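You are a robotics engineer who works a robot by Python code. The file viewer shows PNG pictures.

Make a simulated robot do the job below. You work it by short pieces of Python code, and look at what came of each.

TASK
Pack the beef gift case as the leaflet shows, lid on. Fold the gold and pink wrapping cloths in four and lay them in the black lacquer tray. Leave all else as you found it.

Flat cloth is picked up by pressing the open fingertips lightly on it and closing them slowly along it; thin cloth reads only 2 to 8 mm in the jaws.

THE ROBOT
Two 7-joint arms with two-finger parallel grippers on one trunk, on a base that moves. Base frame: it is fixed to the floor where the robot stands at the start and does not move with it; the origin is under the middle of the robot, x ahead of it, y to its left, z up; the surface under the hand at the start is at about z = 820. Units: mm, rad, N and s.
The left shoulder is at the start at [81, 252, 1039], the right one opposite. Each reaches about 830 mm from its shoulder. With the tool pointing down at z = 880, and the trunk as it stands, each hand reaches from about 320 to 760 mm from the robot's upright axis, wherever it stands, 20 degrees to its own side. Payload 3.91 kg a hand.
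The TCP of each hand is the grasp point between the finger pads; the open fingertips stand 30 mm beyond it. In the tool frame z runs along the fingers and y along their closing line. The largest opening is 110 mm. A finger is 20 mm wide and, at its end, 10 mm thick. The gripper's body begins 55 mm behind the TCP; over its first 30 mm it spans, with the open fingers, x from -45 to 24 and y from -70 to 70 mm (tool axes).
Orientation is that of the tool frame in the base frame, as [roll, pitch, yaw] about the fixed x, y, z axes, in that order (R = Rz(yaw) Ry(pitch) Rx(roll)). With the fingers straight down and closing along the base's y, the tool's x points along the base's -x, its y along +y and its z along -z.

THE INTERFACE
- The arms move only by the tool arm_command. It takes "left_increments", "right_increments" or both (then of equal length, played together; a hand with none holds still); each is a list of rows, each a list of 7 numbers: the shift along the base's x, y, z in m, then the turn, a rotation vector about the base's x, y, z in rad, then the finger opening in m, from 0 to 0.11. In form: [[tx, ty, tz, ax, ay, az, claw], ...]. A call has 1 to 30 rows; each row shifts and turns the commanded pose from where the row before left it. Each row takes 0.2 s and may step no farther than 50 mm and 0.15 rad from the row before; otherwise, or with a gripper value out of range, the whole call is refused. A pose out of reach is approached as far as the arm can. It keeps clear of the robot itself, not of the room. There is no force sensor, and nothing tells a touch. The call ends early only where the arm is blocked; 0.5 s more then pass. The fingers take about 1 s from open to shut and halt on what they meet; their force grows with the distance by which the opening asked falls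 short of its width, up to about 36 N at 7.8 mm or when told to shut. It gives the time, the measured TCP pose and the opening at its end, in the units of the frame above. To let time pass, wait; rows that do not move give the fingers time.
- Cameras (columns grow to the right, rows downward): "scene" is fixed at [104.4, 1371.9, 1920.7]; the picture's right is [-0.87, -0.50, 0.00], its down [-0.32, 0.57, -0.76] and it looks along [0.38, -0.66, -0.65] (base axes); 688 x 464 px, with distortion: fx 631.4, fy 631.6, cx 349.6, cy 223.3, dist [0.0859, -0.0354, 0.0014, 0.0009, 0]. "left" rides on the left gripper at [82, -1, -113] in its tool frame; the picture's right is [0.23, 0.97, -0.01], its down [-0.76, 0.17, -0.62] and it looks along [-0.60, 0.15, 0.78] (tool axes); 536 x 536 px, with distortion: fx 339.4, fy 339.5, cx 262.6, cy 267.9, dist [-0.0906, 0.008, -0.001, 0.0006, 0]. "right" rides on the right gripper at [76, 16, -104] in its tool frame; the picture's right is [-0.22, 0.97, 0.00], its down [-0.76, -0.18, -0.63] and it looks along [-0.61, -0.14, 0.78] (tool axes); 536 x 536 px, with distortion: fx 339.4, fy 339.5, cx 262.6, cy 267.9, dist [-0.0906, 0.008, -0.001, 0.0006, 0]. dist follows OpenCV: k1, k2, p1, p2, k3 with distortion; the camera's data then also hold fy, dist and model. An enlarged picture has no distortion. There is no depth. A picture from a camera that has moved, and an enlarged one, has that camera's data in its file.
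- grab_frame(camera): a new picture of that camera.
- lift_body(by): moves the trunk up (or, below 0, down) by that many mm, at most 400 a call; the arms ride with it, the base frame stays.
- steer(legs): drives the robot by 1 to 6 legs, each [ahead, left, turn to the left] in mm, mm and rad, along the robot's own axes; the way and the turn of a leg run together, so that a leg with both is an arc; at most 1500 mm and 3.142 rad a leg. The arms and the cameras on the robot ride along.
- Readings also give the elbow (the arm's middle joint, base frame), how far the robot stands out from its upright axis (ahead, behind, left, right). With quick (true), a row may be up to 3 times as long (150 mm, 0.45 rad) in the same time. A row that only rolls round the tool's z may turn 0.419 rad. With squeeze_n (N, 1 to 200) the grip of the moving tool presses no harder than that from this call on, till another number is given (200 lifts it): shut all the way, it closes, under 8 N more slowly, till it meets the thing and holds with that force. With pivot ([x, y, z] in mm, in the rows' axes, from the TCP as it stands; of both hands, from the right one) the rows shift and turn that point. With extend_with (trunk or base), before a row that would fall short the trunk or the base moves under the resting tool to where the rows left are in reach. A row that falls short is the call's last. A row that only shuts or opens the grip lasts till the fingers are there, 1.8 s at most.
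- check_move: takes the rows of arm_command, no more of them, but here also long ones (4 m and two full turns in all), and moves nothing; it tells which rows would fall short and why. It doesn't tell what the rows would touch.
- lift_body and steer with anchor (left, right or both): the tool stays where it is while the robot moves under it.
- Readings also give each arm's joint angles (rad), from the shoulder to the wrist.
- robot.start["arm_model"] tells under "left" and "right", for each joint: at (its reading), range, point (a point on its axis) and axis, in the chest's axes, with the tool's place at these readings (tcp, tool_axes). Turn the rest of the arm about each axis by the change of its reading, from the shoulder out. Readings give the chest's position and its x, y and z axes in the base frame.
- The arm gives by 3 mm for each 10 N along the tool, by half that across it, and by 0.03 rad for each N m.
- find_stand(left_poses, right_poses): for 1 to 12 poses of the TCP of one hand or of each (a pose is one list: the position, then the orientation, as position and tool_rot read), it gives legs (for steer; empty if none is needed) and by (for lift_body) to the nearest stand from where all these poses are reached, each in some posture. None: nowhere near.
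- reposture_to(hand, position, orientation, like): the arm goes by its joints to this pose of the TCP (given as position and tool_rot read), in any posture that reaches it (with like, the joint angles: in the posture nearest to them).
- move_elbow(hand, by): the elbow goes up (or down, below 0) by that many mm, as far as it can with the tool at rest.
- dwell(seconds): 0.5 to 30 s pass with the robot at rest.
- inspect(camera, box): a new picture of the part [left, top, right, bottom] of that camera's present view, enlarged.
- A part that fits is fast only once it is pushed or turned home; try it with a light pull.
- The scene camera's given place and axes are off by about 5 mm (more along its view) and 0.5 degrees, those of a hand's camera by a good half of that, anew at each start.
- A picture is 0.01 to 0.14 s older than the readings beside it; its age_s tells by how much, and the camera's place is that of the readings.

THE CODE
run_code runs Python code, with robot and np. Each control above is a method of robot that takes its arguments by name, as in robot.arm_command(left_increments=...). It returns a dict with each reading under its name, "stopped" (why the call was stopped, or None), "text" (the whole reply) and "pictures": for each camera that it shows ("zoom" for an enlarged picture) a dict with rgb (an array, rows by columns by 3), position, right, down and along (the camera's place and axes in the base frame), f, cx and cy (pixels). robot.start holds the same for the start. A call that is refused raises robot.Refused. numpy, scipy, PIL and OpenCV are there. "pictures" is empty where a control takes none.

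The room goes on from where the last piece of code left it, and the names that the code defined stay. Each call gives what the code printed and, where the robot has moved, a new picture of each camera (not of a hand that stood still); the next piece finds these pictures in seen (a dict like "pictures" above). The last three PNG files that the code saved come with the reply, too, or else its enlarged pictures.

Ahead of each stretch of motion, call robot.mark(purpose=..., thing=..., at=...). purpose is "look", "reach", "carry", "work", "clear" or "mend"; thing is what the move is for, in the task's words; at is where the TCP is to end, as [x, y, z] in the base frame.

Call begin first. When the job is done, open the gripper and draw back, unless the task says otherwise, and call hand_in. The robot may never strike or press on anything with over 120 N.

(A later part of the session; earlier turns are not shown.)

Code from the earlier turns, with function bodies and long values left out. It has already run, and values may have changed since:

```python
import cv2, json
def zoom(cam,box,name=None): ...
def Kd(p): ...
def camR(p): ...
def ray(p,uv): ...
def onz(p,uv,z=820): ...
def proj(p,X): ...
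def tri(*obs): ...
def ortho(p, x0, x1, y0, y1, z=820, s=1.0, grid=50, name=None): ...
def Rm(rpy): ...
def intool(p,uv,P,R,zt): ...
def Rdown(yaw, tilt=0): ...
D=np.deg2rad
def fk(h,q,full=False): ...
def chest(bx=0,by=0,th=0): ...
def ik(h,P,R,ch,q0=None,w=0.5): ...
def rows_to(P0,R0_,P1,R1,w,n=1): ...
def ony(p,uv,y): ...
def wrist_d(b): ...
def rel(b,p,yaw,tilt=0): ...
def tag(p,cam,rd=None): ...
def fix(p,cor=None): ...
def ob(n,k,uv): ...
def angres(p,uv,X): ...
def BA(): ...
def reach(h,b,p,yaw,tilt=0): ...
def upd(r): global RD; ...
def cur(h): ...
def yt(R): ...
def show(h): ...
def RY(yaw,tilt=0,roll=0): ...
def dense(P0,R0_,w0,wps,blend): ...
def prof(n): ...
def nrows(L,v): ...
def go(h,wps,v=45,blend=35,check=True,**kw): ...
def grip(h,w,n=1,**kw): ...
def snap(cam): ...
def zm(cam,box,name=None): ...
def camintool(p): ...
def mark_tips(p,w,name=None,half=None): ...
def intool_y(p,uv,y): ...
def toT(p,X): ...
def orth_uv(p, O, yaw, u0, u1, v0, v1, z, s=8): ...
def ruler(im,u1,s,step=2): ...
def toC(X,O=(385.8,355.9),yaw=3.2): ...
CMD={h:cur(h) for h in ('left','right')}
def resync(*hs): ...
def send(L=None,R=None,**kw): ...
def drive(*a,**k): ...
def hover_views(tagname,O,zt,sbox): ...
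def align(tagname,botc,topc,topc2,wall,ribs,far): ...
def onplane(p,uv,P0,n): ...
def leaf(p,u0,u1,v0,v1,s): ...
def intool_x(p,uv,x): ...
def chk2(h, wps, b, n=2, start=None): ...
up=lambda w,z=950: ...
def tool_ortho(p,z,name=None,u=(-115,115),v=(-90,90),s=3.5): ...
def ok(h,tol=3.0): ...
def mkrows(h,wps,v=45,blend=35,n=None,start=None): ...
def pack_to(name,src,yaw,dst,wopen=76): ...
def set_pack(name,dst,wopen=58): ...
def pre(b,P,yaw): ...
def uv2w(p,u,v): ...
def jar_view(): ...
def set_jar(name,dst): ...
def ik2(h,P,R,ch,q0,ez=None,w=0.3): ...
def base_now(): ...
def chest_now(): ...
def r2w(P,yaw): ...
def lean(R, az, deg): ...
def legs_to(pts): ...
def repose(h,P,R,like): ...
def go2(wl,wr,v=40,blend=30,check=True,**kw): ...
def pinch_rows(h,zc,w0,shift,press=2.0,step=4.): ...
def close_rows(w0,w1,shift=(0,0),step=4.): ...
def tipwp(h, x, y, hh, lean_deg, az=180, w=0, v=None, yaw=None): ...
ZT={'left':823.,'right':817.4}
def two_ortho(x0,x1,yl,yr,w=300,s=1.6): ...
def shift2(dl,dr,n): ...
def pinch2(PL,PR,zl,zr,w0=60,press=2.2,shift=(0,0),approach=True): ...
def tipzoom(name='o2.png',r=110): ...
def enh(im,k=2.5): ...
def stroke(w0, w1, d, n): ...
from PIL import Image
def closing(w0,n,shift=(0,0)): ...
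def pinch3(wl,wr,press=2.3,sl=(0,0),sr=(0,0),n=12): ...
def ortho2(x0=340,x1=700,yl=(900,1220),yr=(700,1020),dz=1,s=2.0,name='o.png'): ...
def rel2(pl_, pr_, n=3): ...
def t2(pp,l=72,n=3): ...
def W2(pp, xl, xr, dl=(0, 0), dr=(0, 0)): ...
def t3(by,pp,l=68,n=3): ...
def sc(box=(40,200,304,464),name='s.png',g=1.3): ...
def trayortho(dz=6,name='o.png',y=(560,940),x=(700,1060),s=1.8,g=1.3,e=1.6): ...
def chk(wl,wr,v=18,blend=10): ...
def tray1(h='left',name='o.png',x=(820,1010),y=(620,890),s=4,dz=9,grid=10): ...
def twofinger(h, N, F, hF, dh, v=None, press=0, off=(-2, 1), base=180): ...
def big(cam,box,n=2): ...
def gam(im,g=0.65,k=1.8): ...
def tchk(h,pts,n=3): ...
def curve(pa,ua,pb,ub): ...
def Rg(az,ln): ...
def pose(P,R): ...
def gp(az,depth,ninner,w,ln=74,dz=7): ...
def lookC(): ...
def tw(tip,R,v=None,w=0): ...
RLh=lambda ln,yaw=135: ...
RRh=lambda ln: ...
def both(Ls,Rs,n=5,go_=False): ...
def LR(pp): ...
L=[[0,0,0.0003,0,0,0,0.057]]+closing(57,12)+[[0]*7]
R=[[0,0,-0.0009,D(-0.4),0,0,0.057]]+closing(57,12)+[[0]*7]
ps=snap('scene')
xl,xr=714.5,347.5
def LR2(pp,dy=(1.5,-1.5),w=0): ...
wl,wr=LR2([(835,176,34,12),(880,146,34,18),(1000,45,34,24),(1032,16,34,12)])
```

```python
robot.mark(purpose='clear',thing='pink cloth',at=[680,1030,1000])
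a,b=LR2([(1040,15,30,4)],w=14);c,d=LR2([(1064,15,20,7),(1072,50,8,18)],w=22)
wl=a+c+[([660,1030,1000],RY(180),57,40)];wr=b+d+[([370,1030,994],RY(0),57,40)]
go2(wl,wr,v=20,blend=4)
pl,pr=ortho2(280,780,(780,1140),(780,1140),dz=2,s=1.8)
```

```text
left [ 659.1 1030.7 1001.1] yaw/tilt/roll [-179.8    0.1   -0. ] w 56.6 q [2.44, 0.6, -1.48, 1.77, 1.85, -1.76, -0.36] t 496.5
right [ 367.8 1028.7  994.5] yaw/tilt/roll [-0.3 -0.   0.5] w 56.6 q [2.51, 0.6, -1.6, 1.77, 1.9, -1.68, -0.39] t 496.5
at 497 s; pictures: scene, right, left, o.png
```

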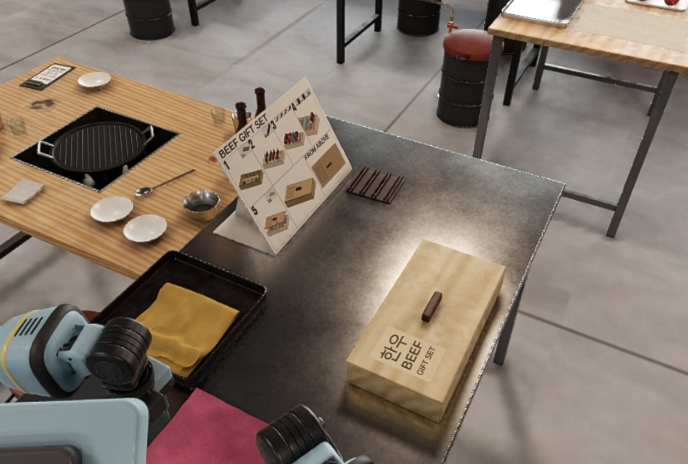

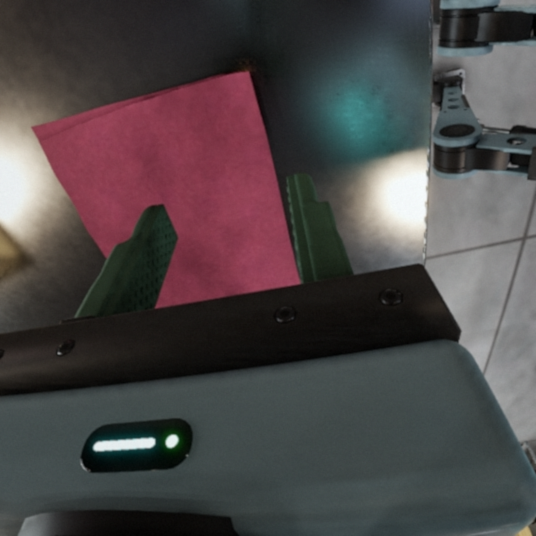

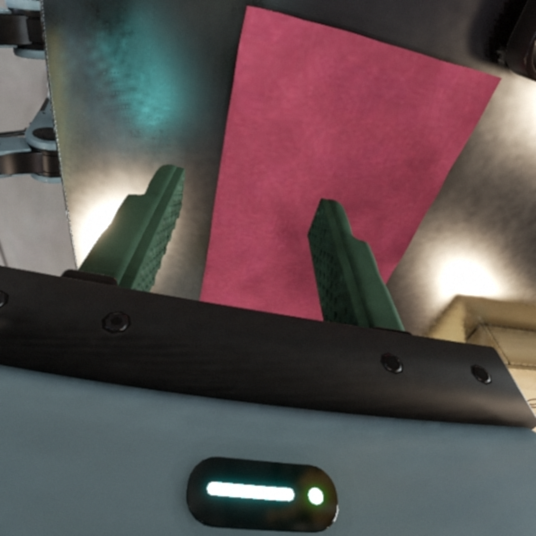

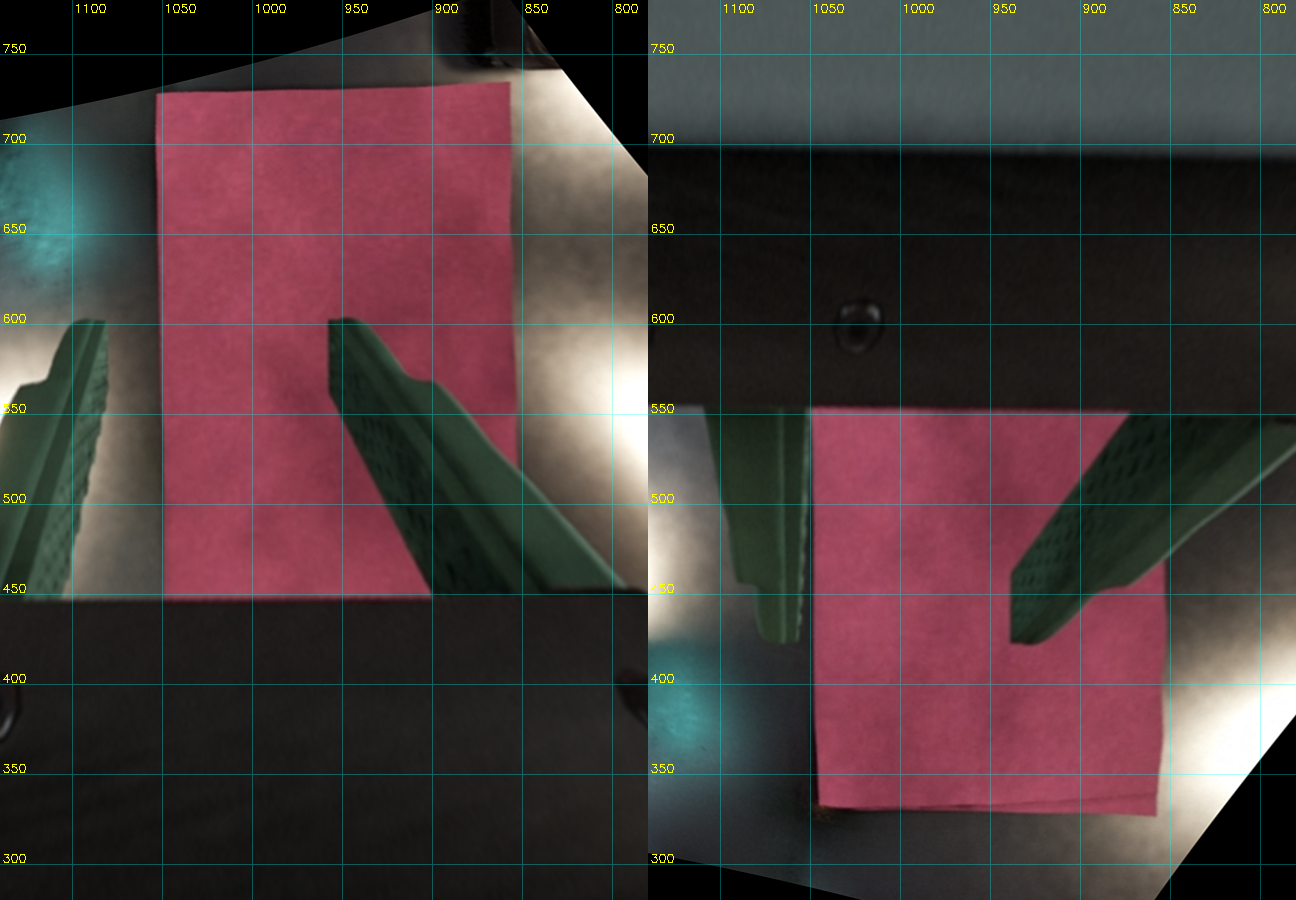

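```python
robot.mark(purpose='reach',thing='pink cloth',at=[531,1033,854])
legs=legs_to([(-200,1050,0),(-35,953,0)]);print(legs)
r=upd(robot.steer(legs=legs));resync();print(r['stopped']);show('left');show('right');print(base_now())
pl,pr=ortho2(280,780,(780,1140),(780,1140),dz=2,s=1.8)
```

```text
[[-188.18187533641446, -926.0598334731109, 1.569], [165.0, -97.0, 0.0]]
None
left [ 466.  1106.2 1000.5] yaw/tilt/roll [-89.9   0.1   0.1] w 56.6 q [2.44, 0.61, -1.48, 1.77, 1.85, -1.76, -0.36] t 506.4
right [467.3 815.4 994.1] yaw/tilt/roll [89.6 -0.   0.4] w 56.6 q [2.51, 0.6, -1.6, 1.77, 1.9, -1.68, -0.38] t 506.4
(-27.0, 959.1, np.float64(0.057295779513082325))
at 506 s; pictures: scene, right, left, o.png
```

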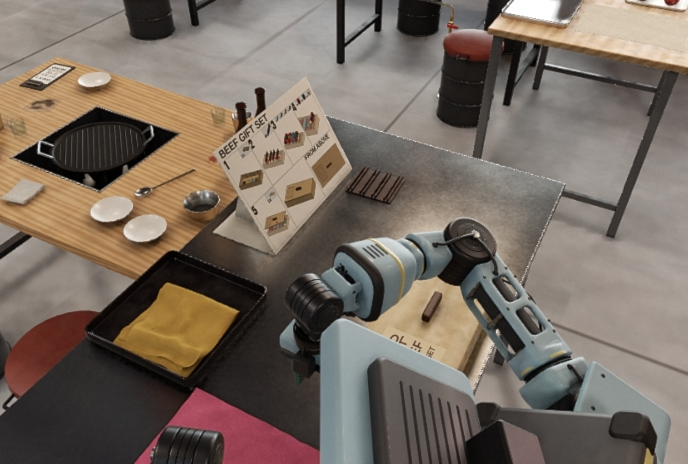

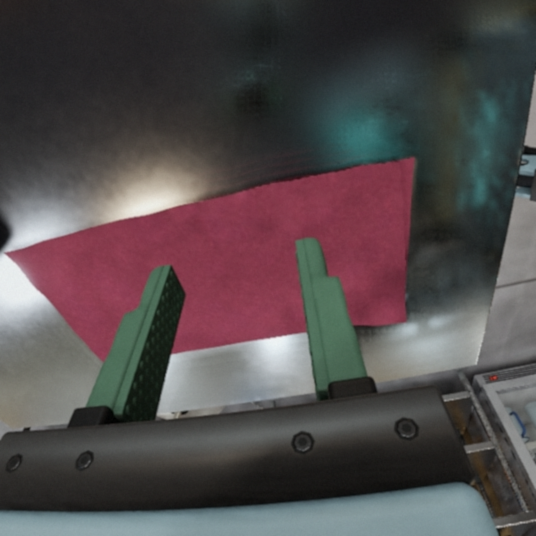

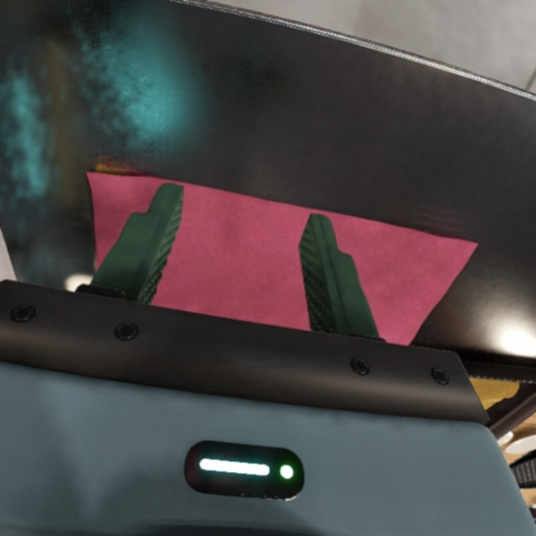

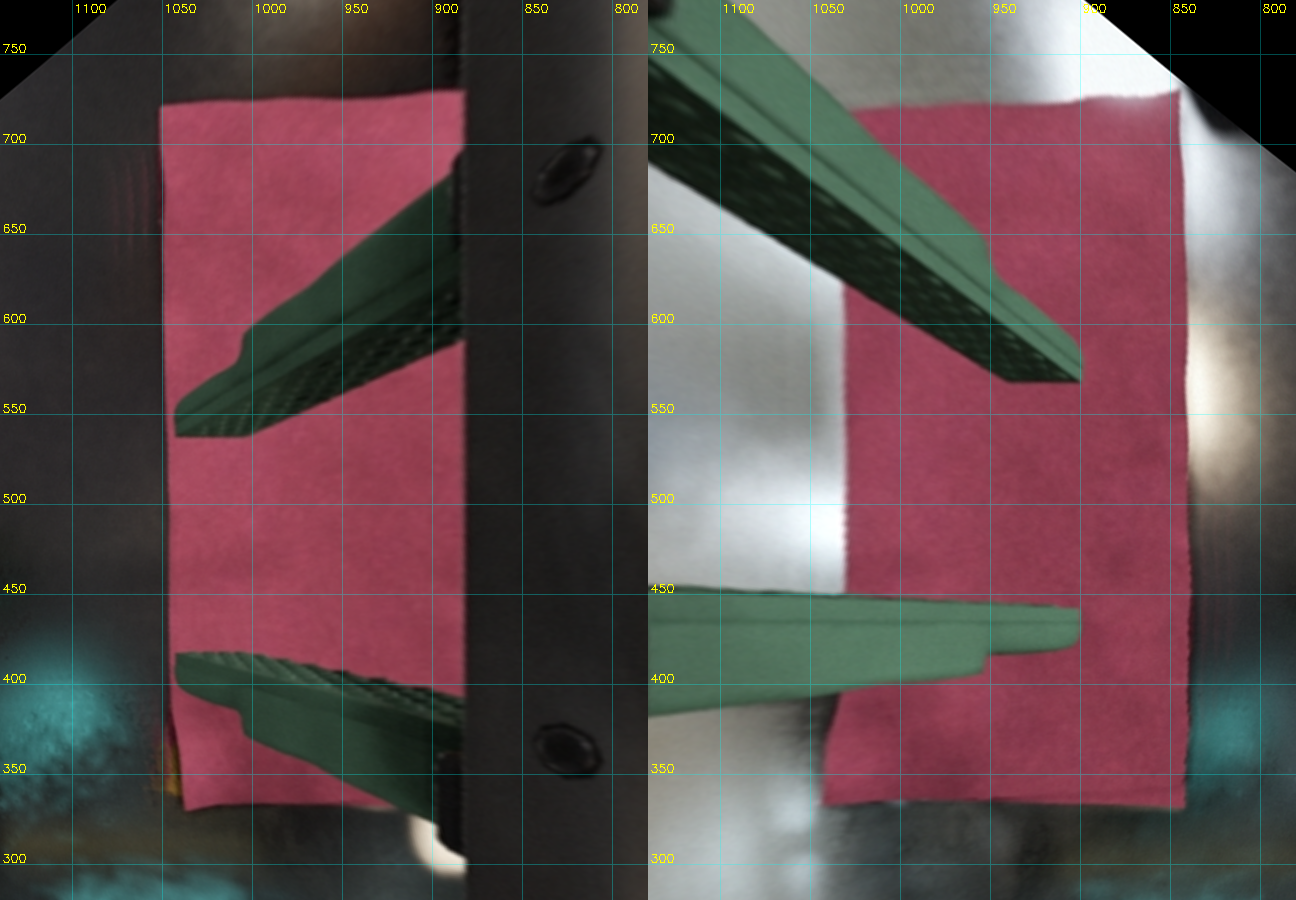

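```python
PL=[527.5,1026];PR=[531.5,856];RL=RY(-90.5);RR=RY(89.5)
robot.mark(purpose='reach',thing='pink cloth',at=[527,1026,854])
go2([([*PL,890],RL,60,45),([*PL,861],RL,60,14),([*PL,851.3],RL,60,4)],[([*PR,884],RR,60,45),([*PR,855],RR,60,14),([*PR,845],RR,60,4)],blend=8)
print(cur('left')[0]-CMD['left'][0],cur('right')[0]-CMD['right'][0])
tipzoom('o2.png',130)
```

```text
left [ 527.8 1026.2  854.2] yaw/tilt/roll [-90.2   0.3   0.1] w 59.6 q [2.19, 0.34, -1.62, 1.5, 1.61, -1.53, -0.42] t 508.7
right [530.9 855.9 847.3] yaw/tilt/roll [89.8 -0.1 -0.2] w 59.9 q [2.25, 0.43, -1.72, 1.54, 1.66, -1.46, -0.46] t 508.7
[0.3 0.2 2.9] [-0.6 -0.1  2.3]
at 509 s; pictures: scene, right, left, o2.png
```

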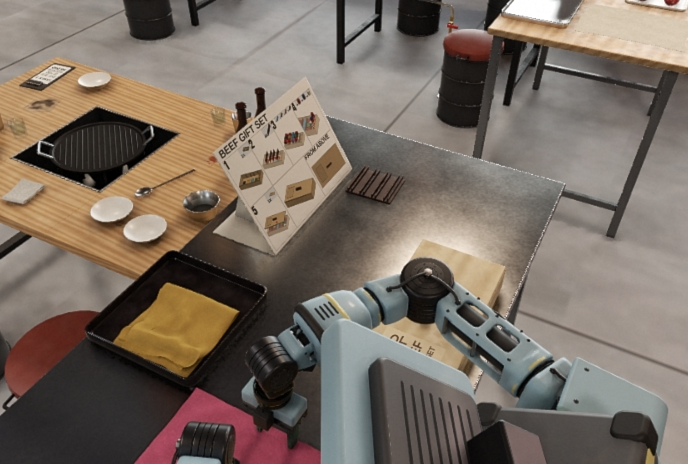

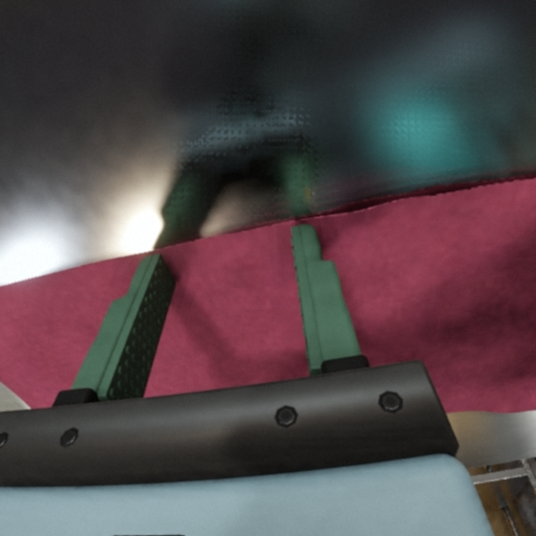

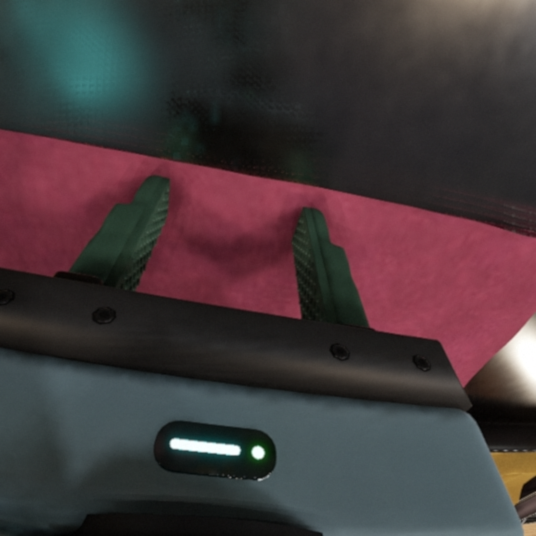

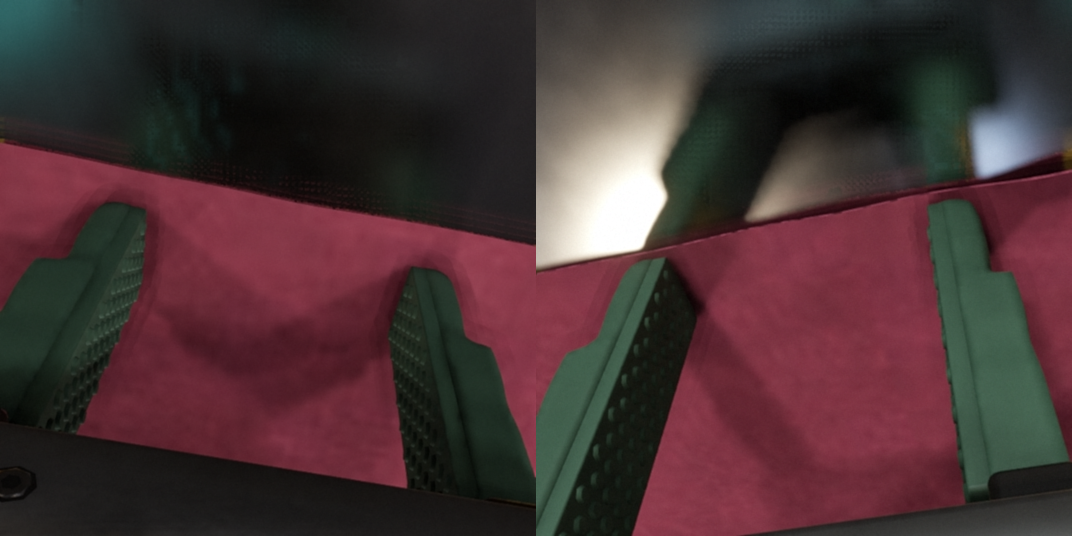

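```python
pinch3(60,60,press=2.5,n=12)
tipzoom('o2.png',130)
pl,pr=ortho2(280,780,(780,1140),(780,1140),dz=2,s=1.4)
```

```text
contact 854.2 847.3 press 2.9 2.3
left [ 526.8 1026.3  853.9] yaw/tilt/roll [-90.2   0.4   0.1] w 2.8 q [2.19, 0.35, -1.61, 1.5, 1.61, -1.53, -0.42] t 513.3
right [531.3 856.1 848. ] yaw/tilt/roll [89.5  0.3 -0.4] w 10.4 q [2.25, 0.43, -1.71, 1.55, 1.66, -1.46, -0.46] t 513.3
at 513 s; pictures: scene, right, left, o2.png, o.png
```

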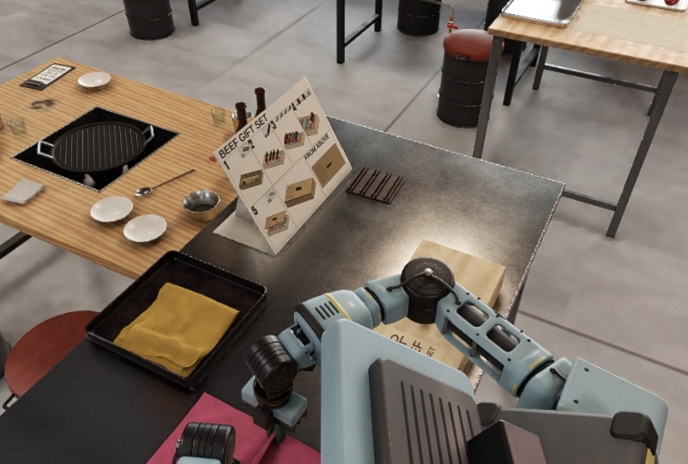

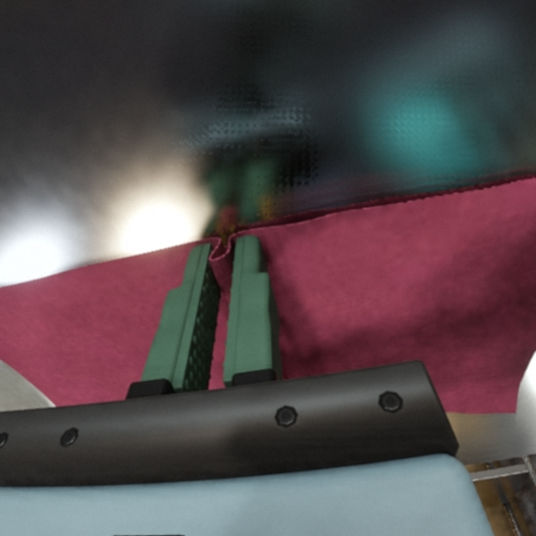

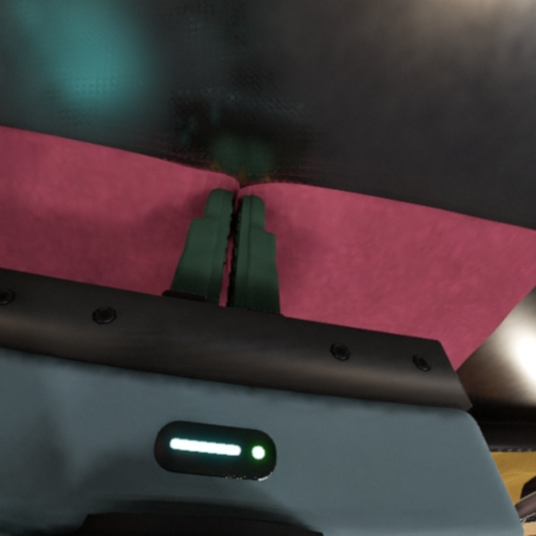

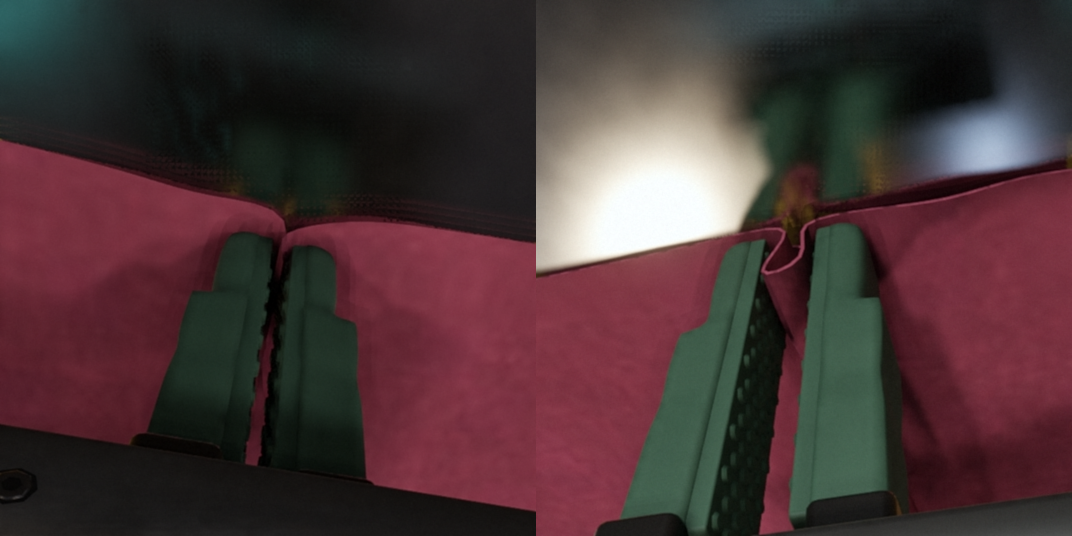

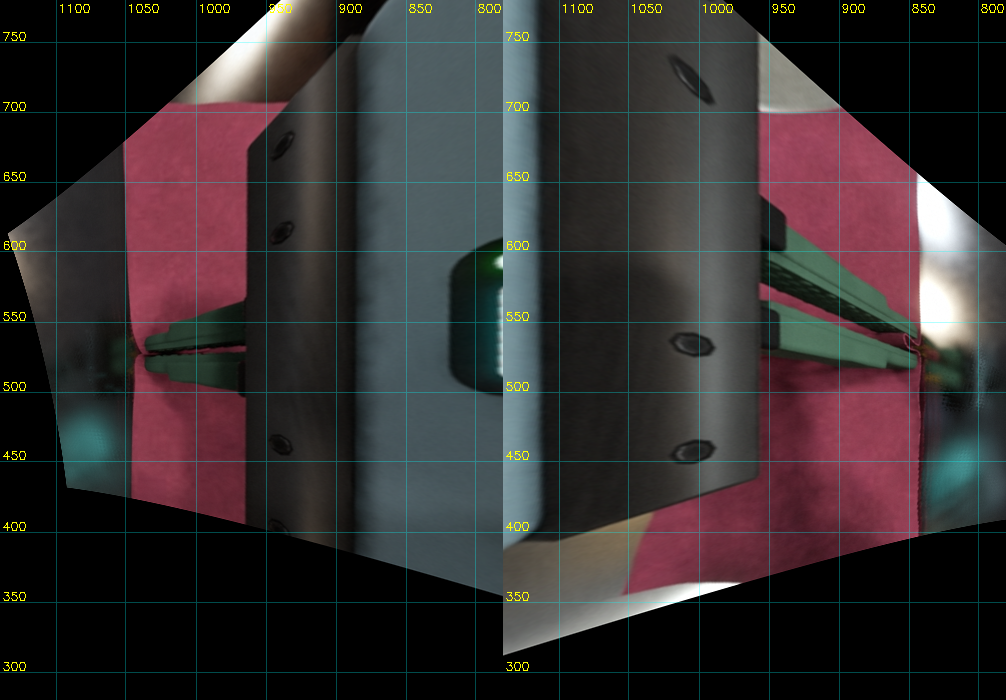

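```python
robot.mark(purpose='mend',thing='pink cloth',at=[526,856,848])
R=[[0,0,0.005,0,0,0,0.011]]+stroke(11,22,(5.5,0),2)+[[0,0,-0.0025,0,0,0,0.022]]*2+[[0,0,0,0,0,0,0.022]]+stroke(22,0,(-10,0),5)+[[0]*7]
send(R=R);show('right');print(cur('right')[0]-CMD['right'][0])
tipzoom('o2.png',110)
```

```text
right [527.1 855.9 846.9] yaw/tilt/roll [89.6  0.1 -0.2] w 11.2 q [2.26, 0.44, -1.73, 1.56, 1.66, -1.45, -0.45] t 516.2
[ 0.1 -0.1  2.1]
at 516 s; pictures: scene, right, o2.png
```

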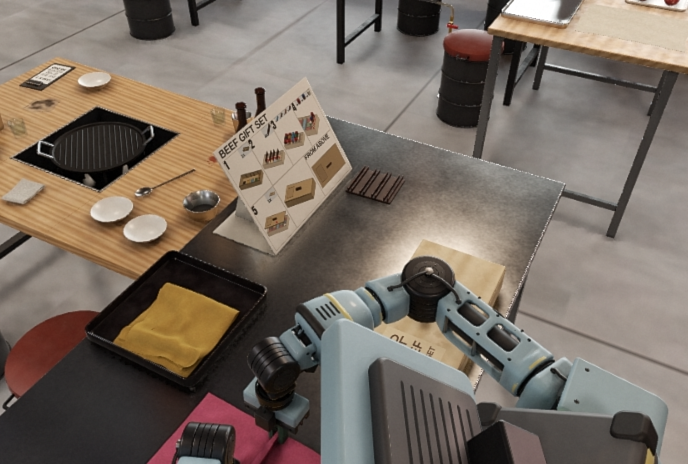

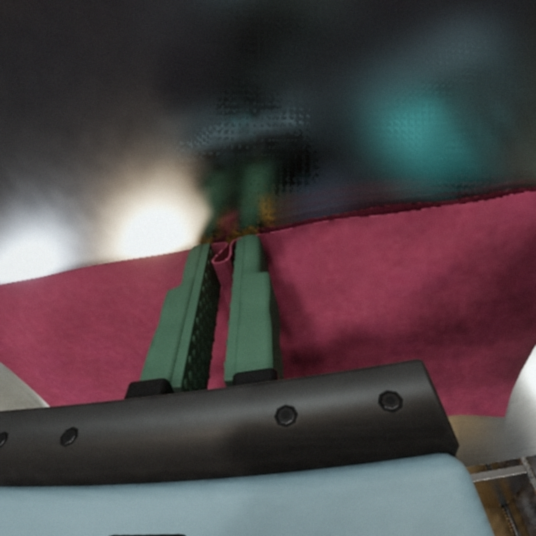

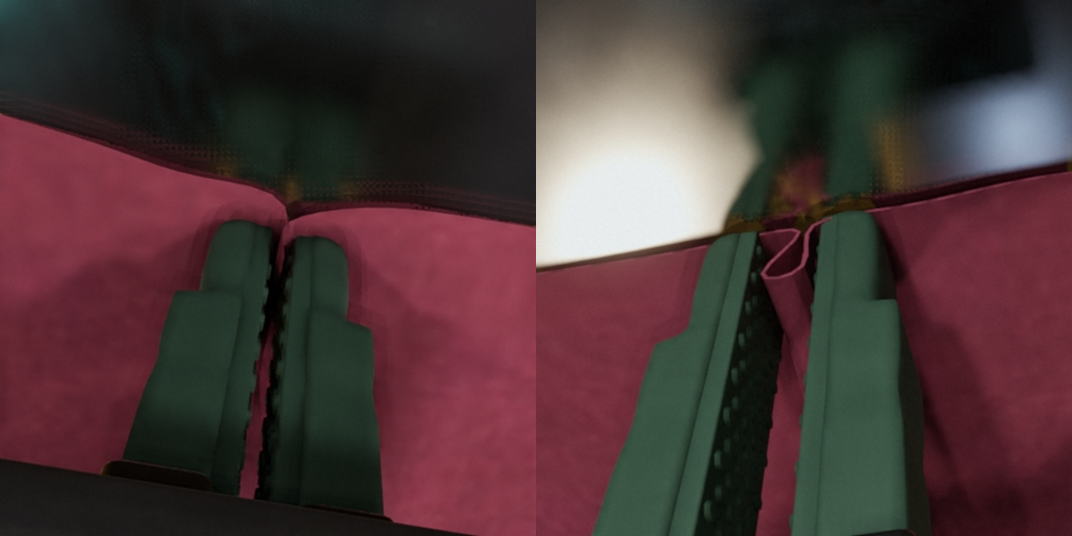

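```python
P0=CMD['right'][0].copy()
go('right',[([527,856,849],RY(89.5),22,5),([526,864,849],RY(111.5),22,5)],v=5,blend=0)
send(R=[[0]*7]);show('right')
tipzoom('o2.png',110)
```

```text
right [527.2 863.1 849. ] yaw/tilt/roll [111.5  -0.1  -0.3] w 22.1 q [2.26, 0.42, -1.72, 1.56, 1.66, -1.46, -0.82] t 521.9
right [526.9 864.1 849.5] yaw/tilt/roll [111.5  -0.1  -0.3] w 12.0 q [2.26, 0.42, -1.72, 1.56, 1.66, -1.47, -0.82] t 522.9
at 523 s; pictures: scene, right, o2.png
```

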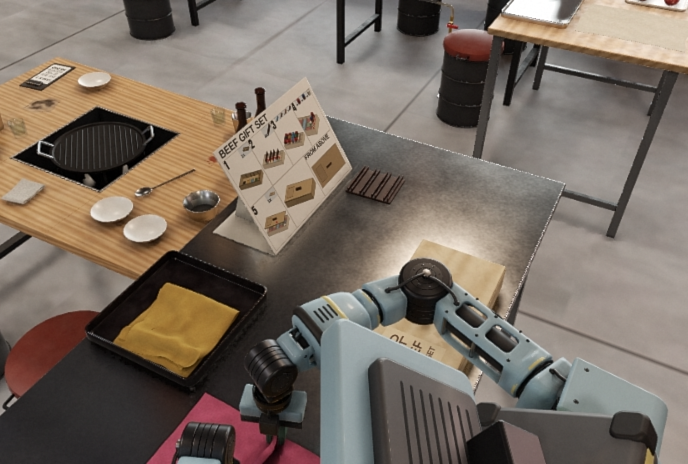

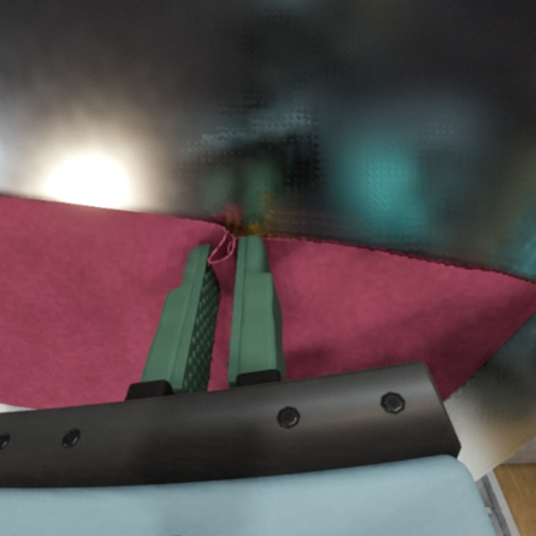

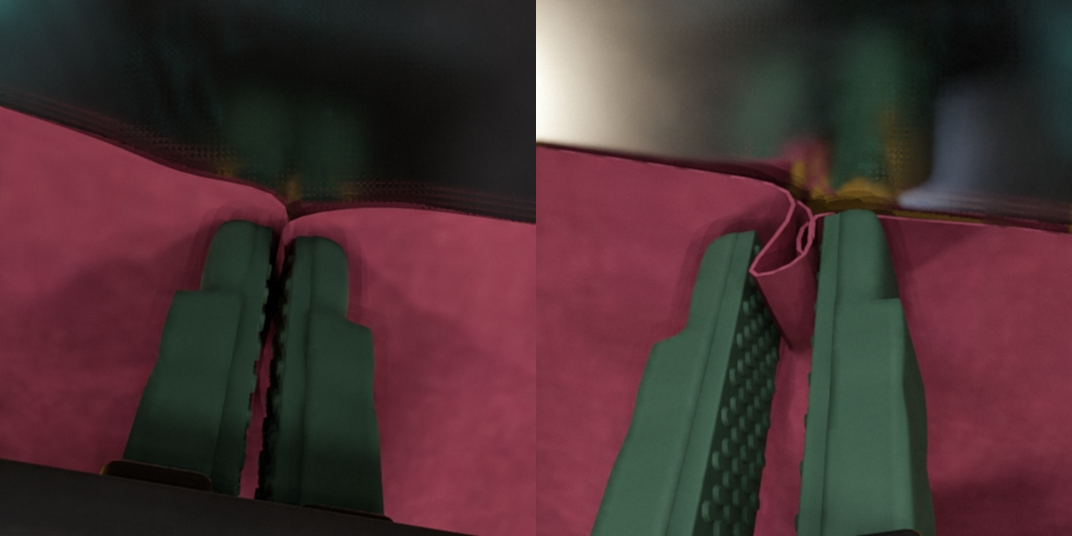

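```python
R=[[0,0,0,0,0,0,0.02]]+rows_to(*CMD['right'],np.array([527,861,849.]),RY(89.5),20,3)+[[0,0,-0.0021,0,0,0,0.02]]*2+stroke(20,68,(0,0),8)
send(R=R);show('right');print(cur('right')[0]-CMD['right'][0])
pr=snap('right');Image.fromarray(gam(ortho(fix(pr),330,730,800,1080,ZT['right']+2,2.4,20),0.8)).save('o.png')
tipzoom('o2.png',130)
```

```text
right [528.3 861.  847.2] yaw/tilt/roll [89.2  0.2  0.1] w 68.3 q [2.26, 0.42, -1.73, 1.55, 1.67, -1.46, -0.44] t 536.9
[1.3 0.  2.4]
at 537 s; pictures: scene, right, o.png, o2.png
```

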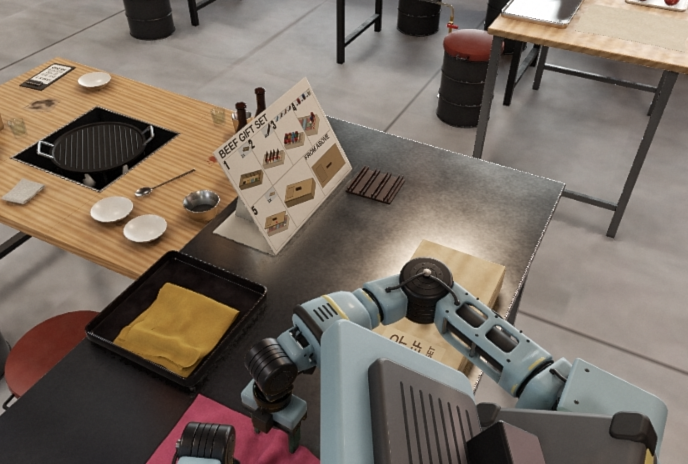

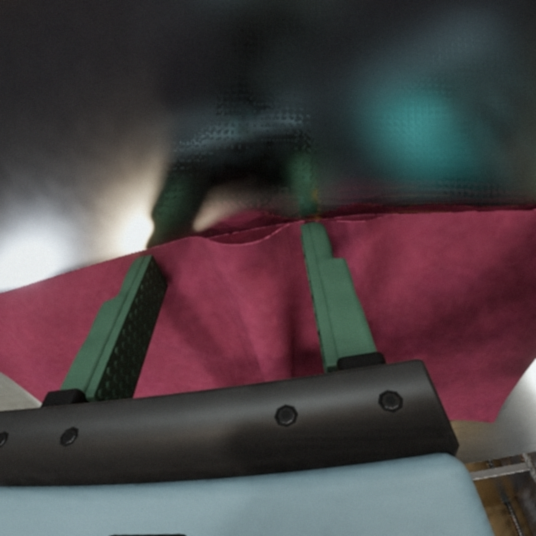

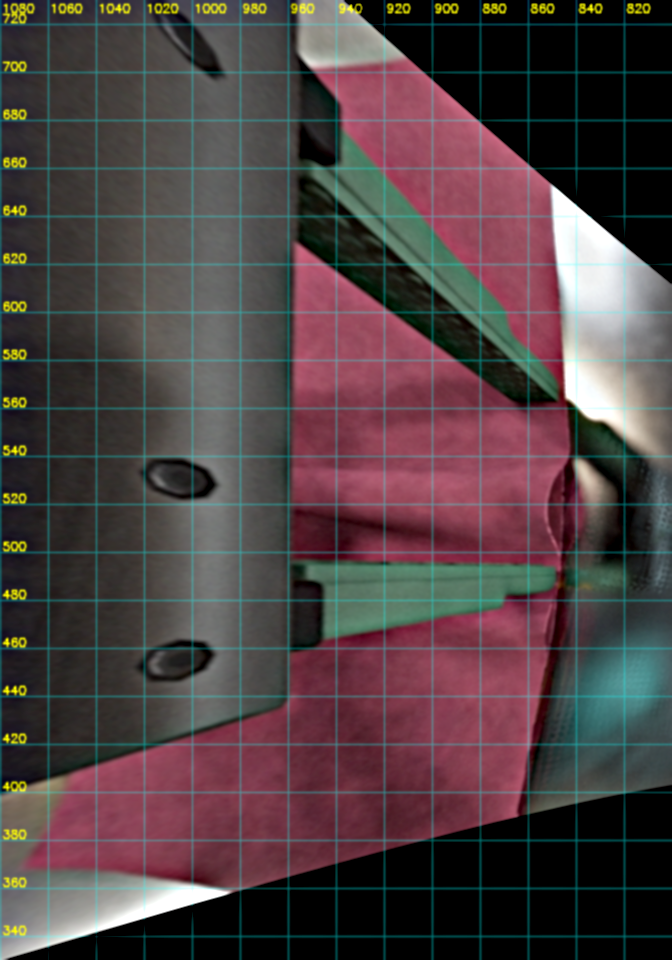

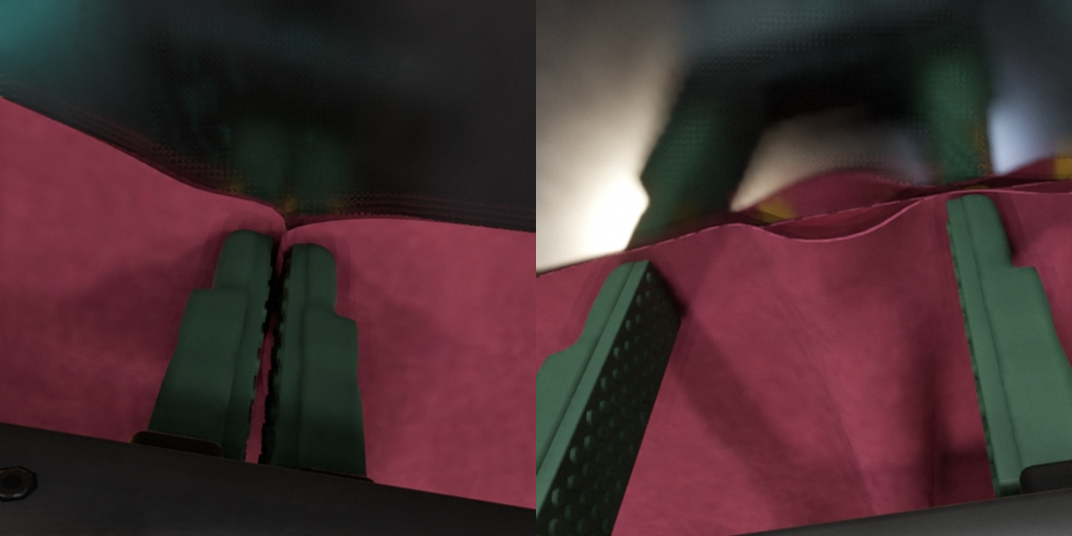

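```python
go('right',[([527,861,853],None,68,7),([510,863,853],RY(88),60,9),([510,863,844.6],RY(88),60,4.5)],v=9,blend=0);print(cur('right')[0]-CMD['right'][0])
send(R=closing(60,10)+[[0]*7]);show('right')
tipzoom('o2.png',110)
```

```text
right [510.3 862.9 847.1] yaw/tilt/roll [87.9  0.1  0.1] w 60.2 q [2.26, 0.44, -1.72, 1.63, 1.66, -1.46, -0.36] t 538.6
[ 0.3 -0.1  2.5]
right [510.9 863.4 847.2] yaw/tilt/roll [87.9 -0.  -0.2] w 11.5 q [2.26, 0.44, -1.72, 1.63, 1.66, -1.46, -0.36] t 542.8
at 543 s; pictures: scene, right, o2.png
```

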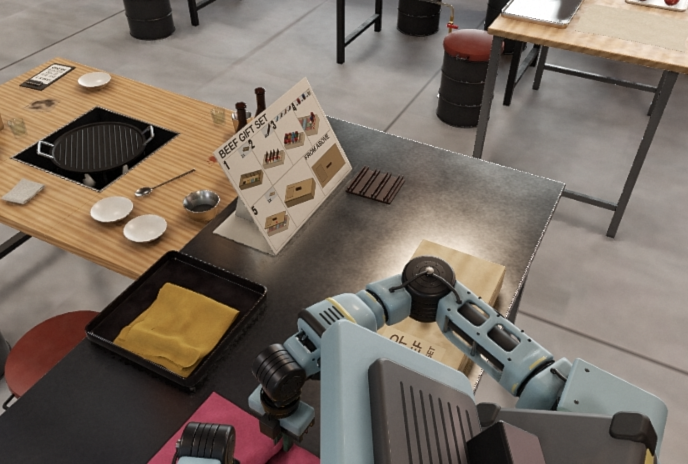

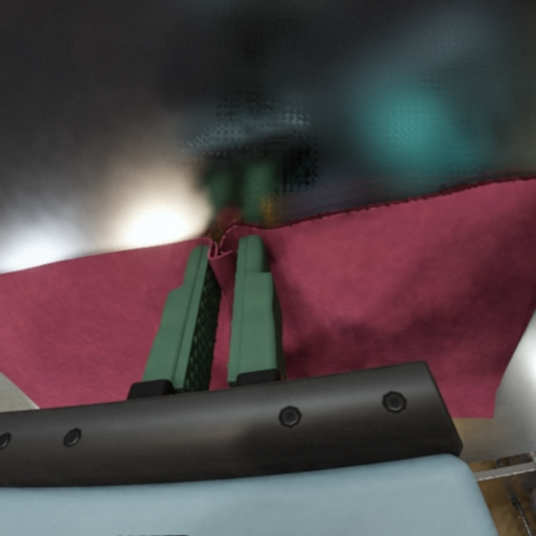

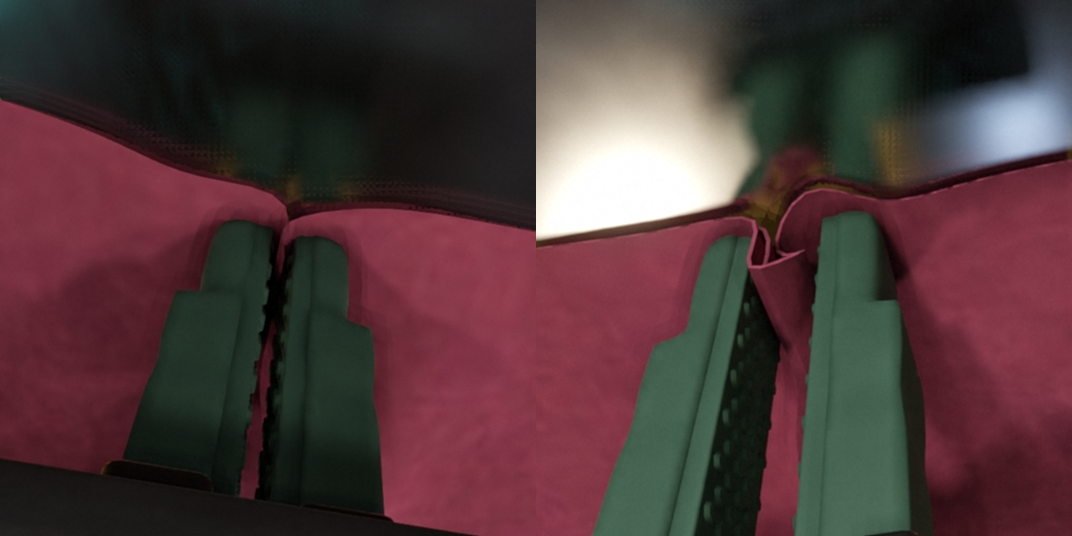

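```python
send(R=stroke(12,60,(0,0),7))
go('right',[([510,863,852],None,60,7),([511,864,852],RY(88),39,9),([511,864,844.6],RY(88),39,4)],v=9,blend=0);print(cur('right')[0]-CMD['right'][0])
pr=snap('right');Image.fromarray(gam(ortho(fix(pr),330,730,800,1080,ZT['right']+2,2.4,20),0.8)).save('o.png')
tipzoom('o2.png',110)
```

```text
right [512.  864.  847.1] yaw/tilt/roll [88. -0.  0.] w 38.9 q [2.26, 0.44, -1.74, 1.62, 1.67, -1.45, -0.37] t 547.1
[1.  0.  2.5]
at 547 s; pictures: scene, right, o.png, o2.png
```

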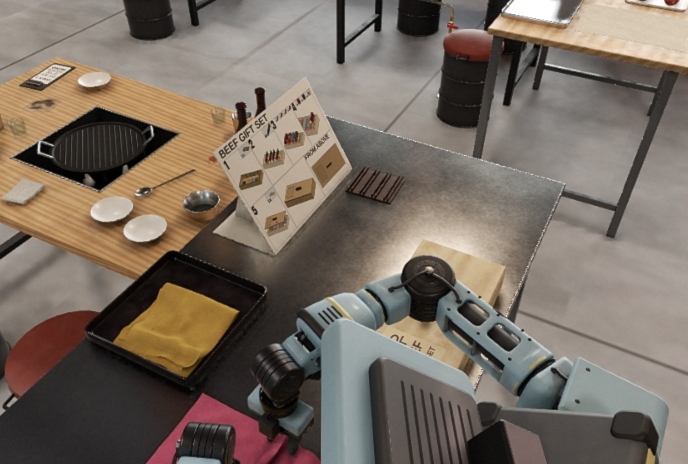

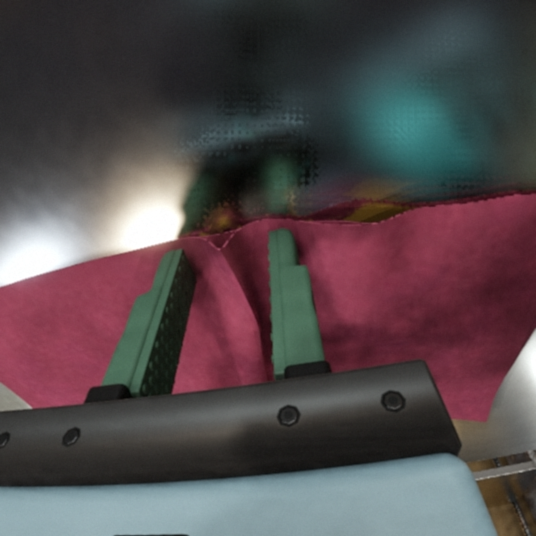

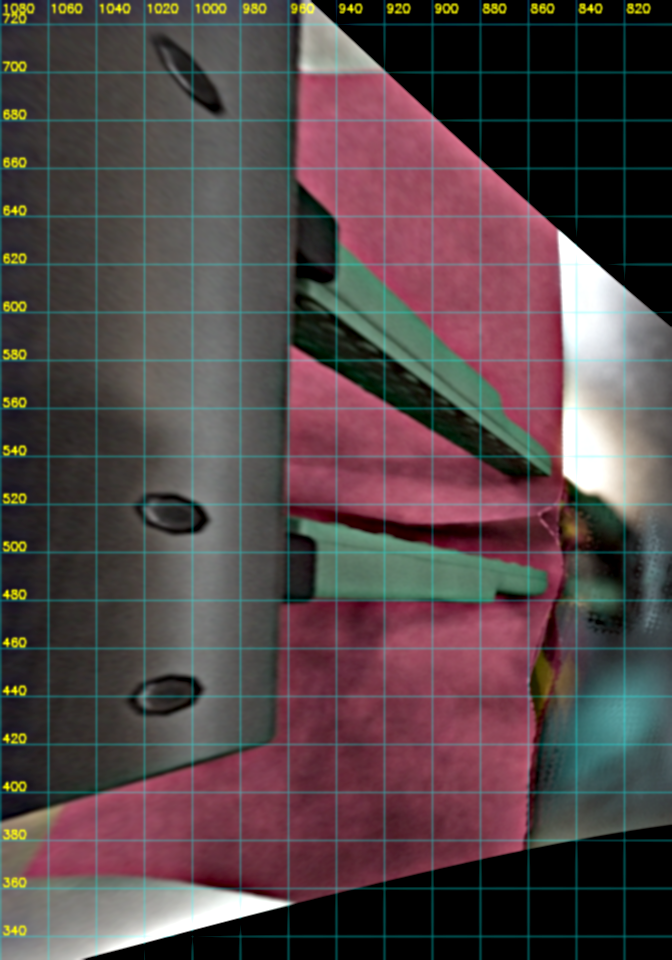

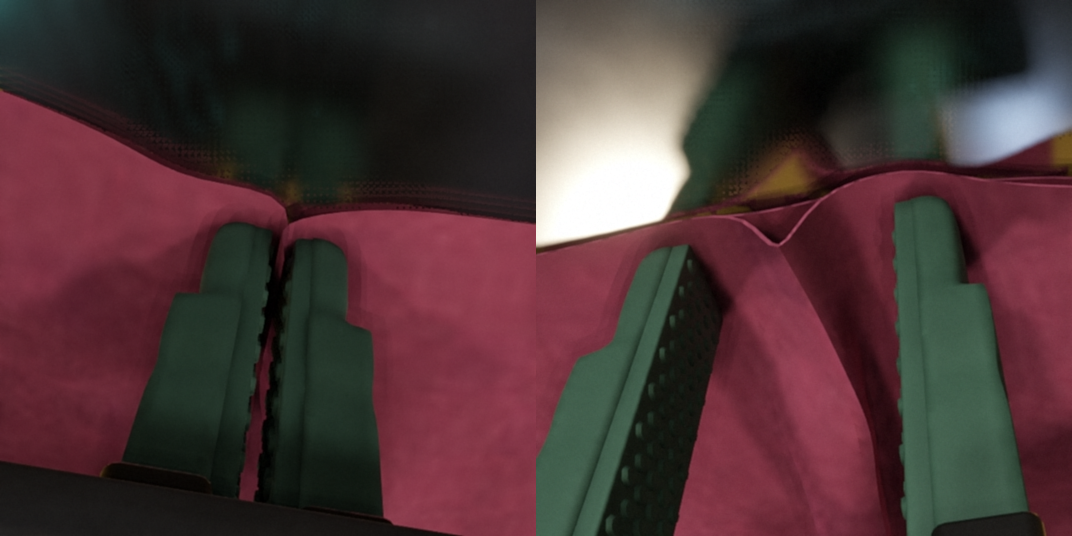

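```python
send(R=closing(39,8)+[[0]*7]);show('right')
za=zm('right',[170,190,290,310]);pr=snap('right');Image.fromarray(gam(np.hstack([za['rgb'],cv2.resize(pr['rgb'],(536,536))]))).save('o.png')
```

```text
right [511.9 863.9 847.1] yaw/tilt/roll [88.1  0.2 -0.1] w 12.3 q [2.26, 0.44, -1.74, 1.62, 1.66, -1.44, -0.37] t 549.9
at 550 s; pictures: scene, right, o.png
```

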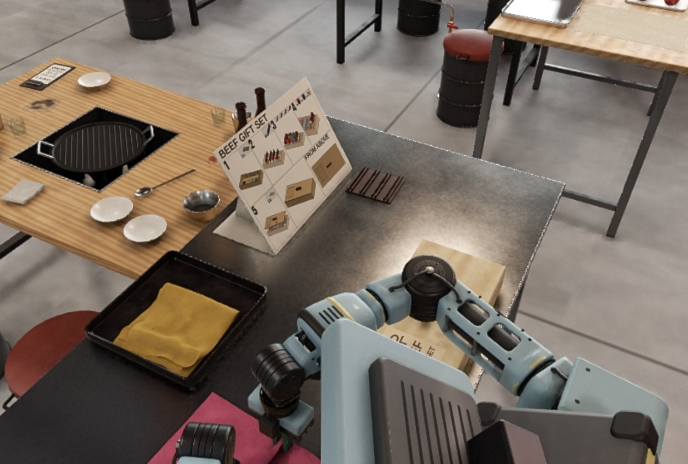

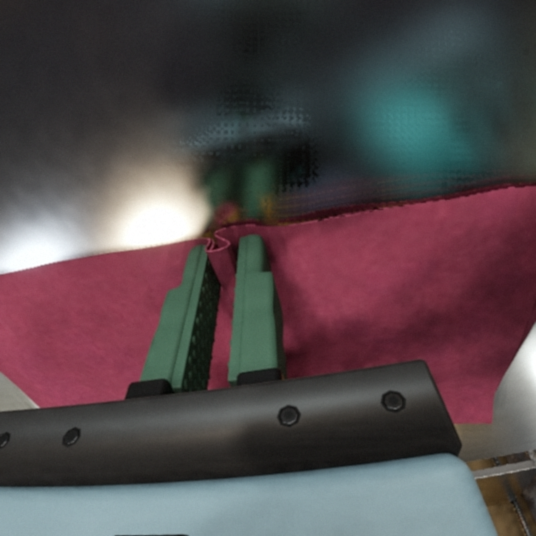

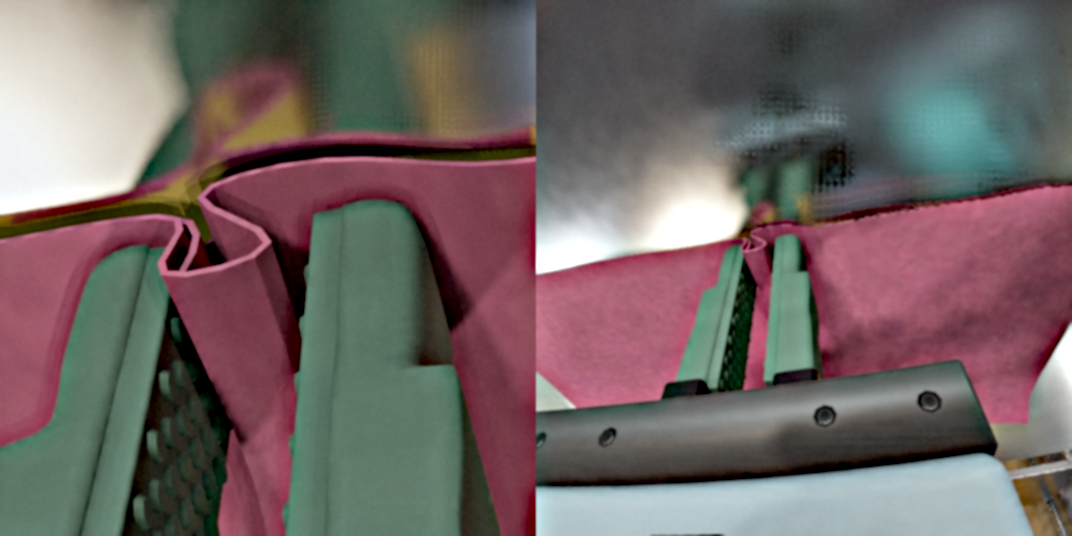

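```python
send(R=stroke(12,25,(0,0),3));show('right')
def lookP():
    za=zm('right',[165,185,295,315]);Image.fromarray(gam(za['rgb'])).save('o.png')
lookP()
```

```text
right [512.5 864.1 846.9] yaw/tilt/roll [88.   0.1  0.2] w 25.2 q [2.26, 0.44, -1.73, 1.61, 1.67, -1.45, -0.37] t 551.1
at 551 s; pictures: scene, right, o.png
```

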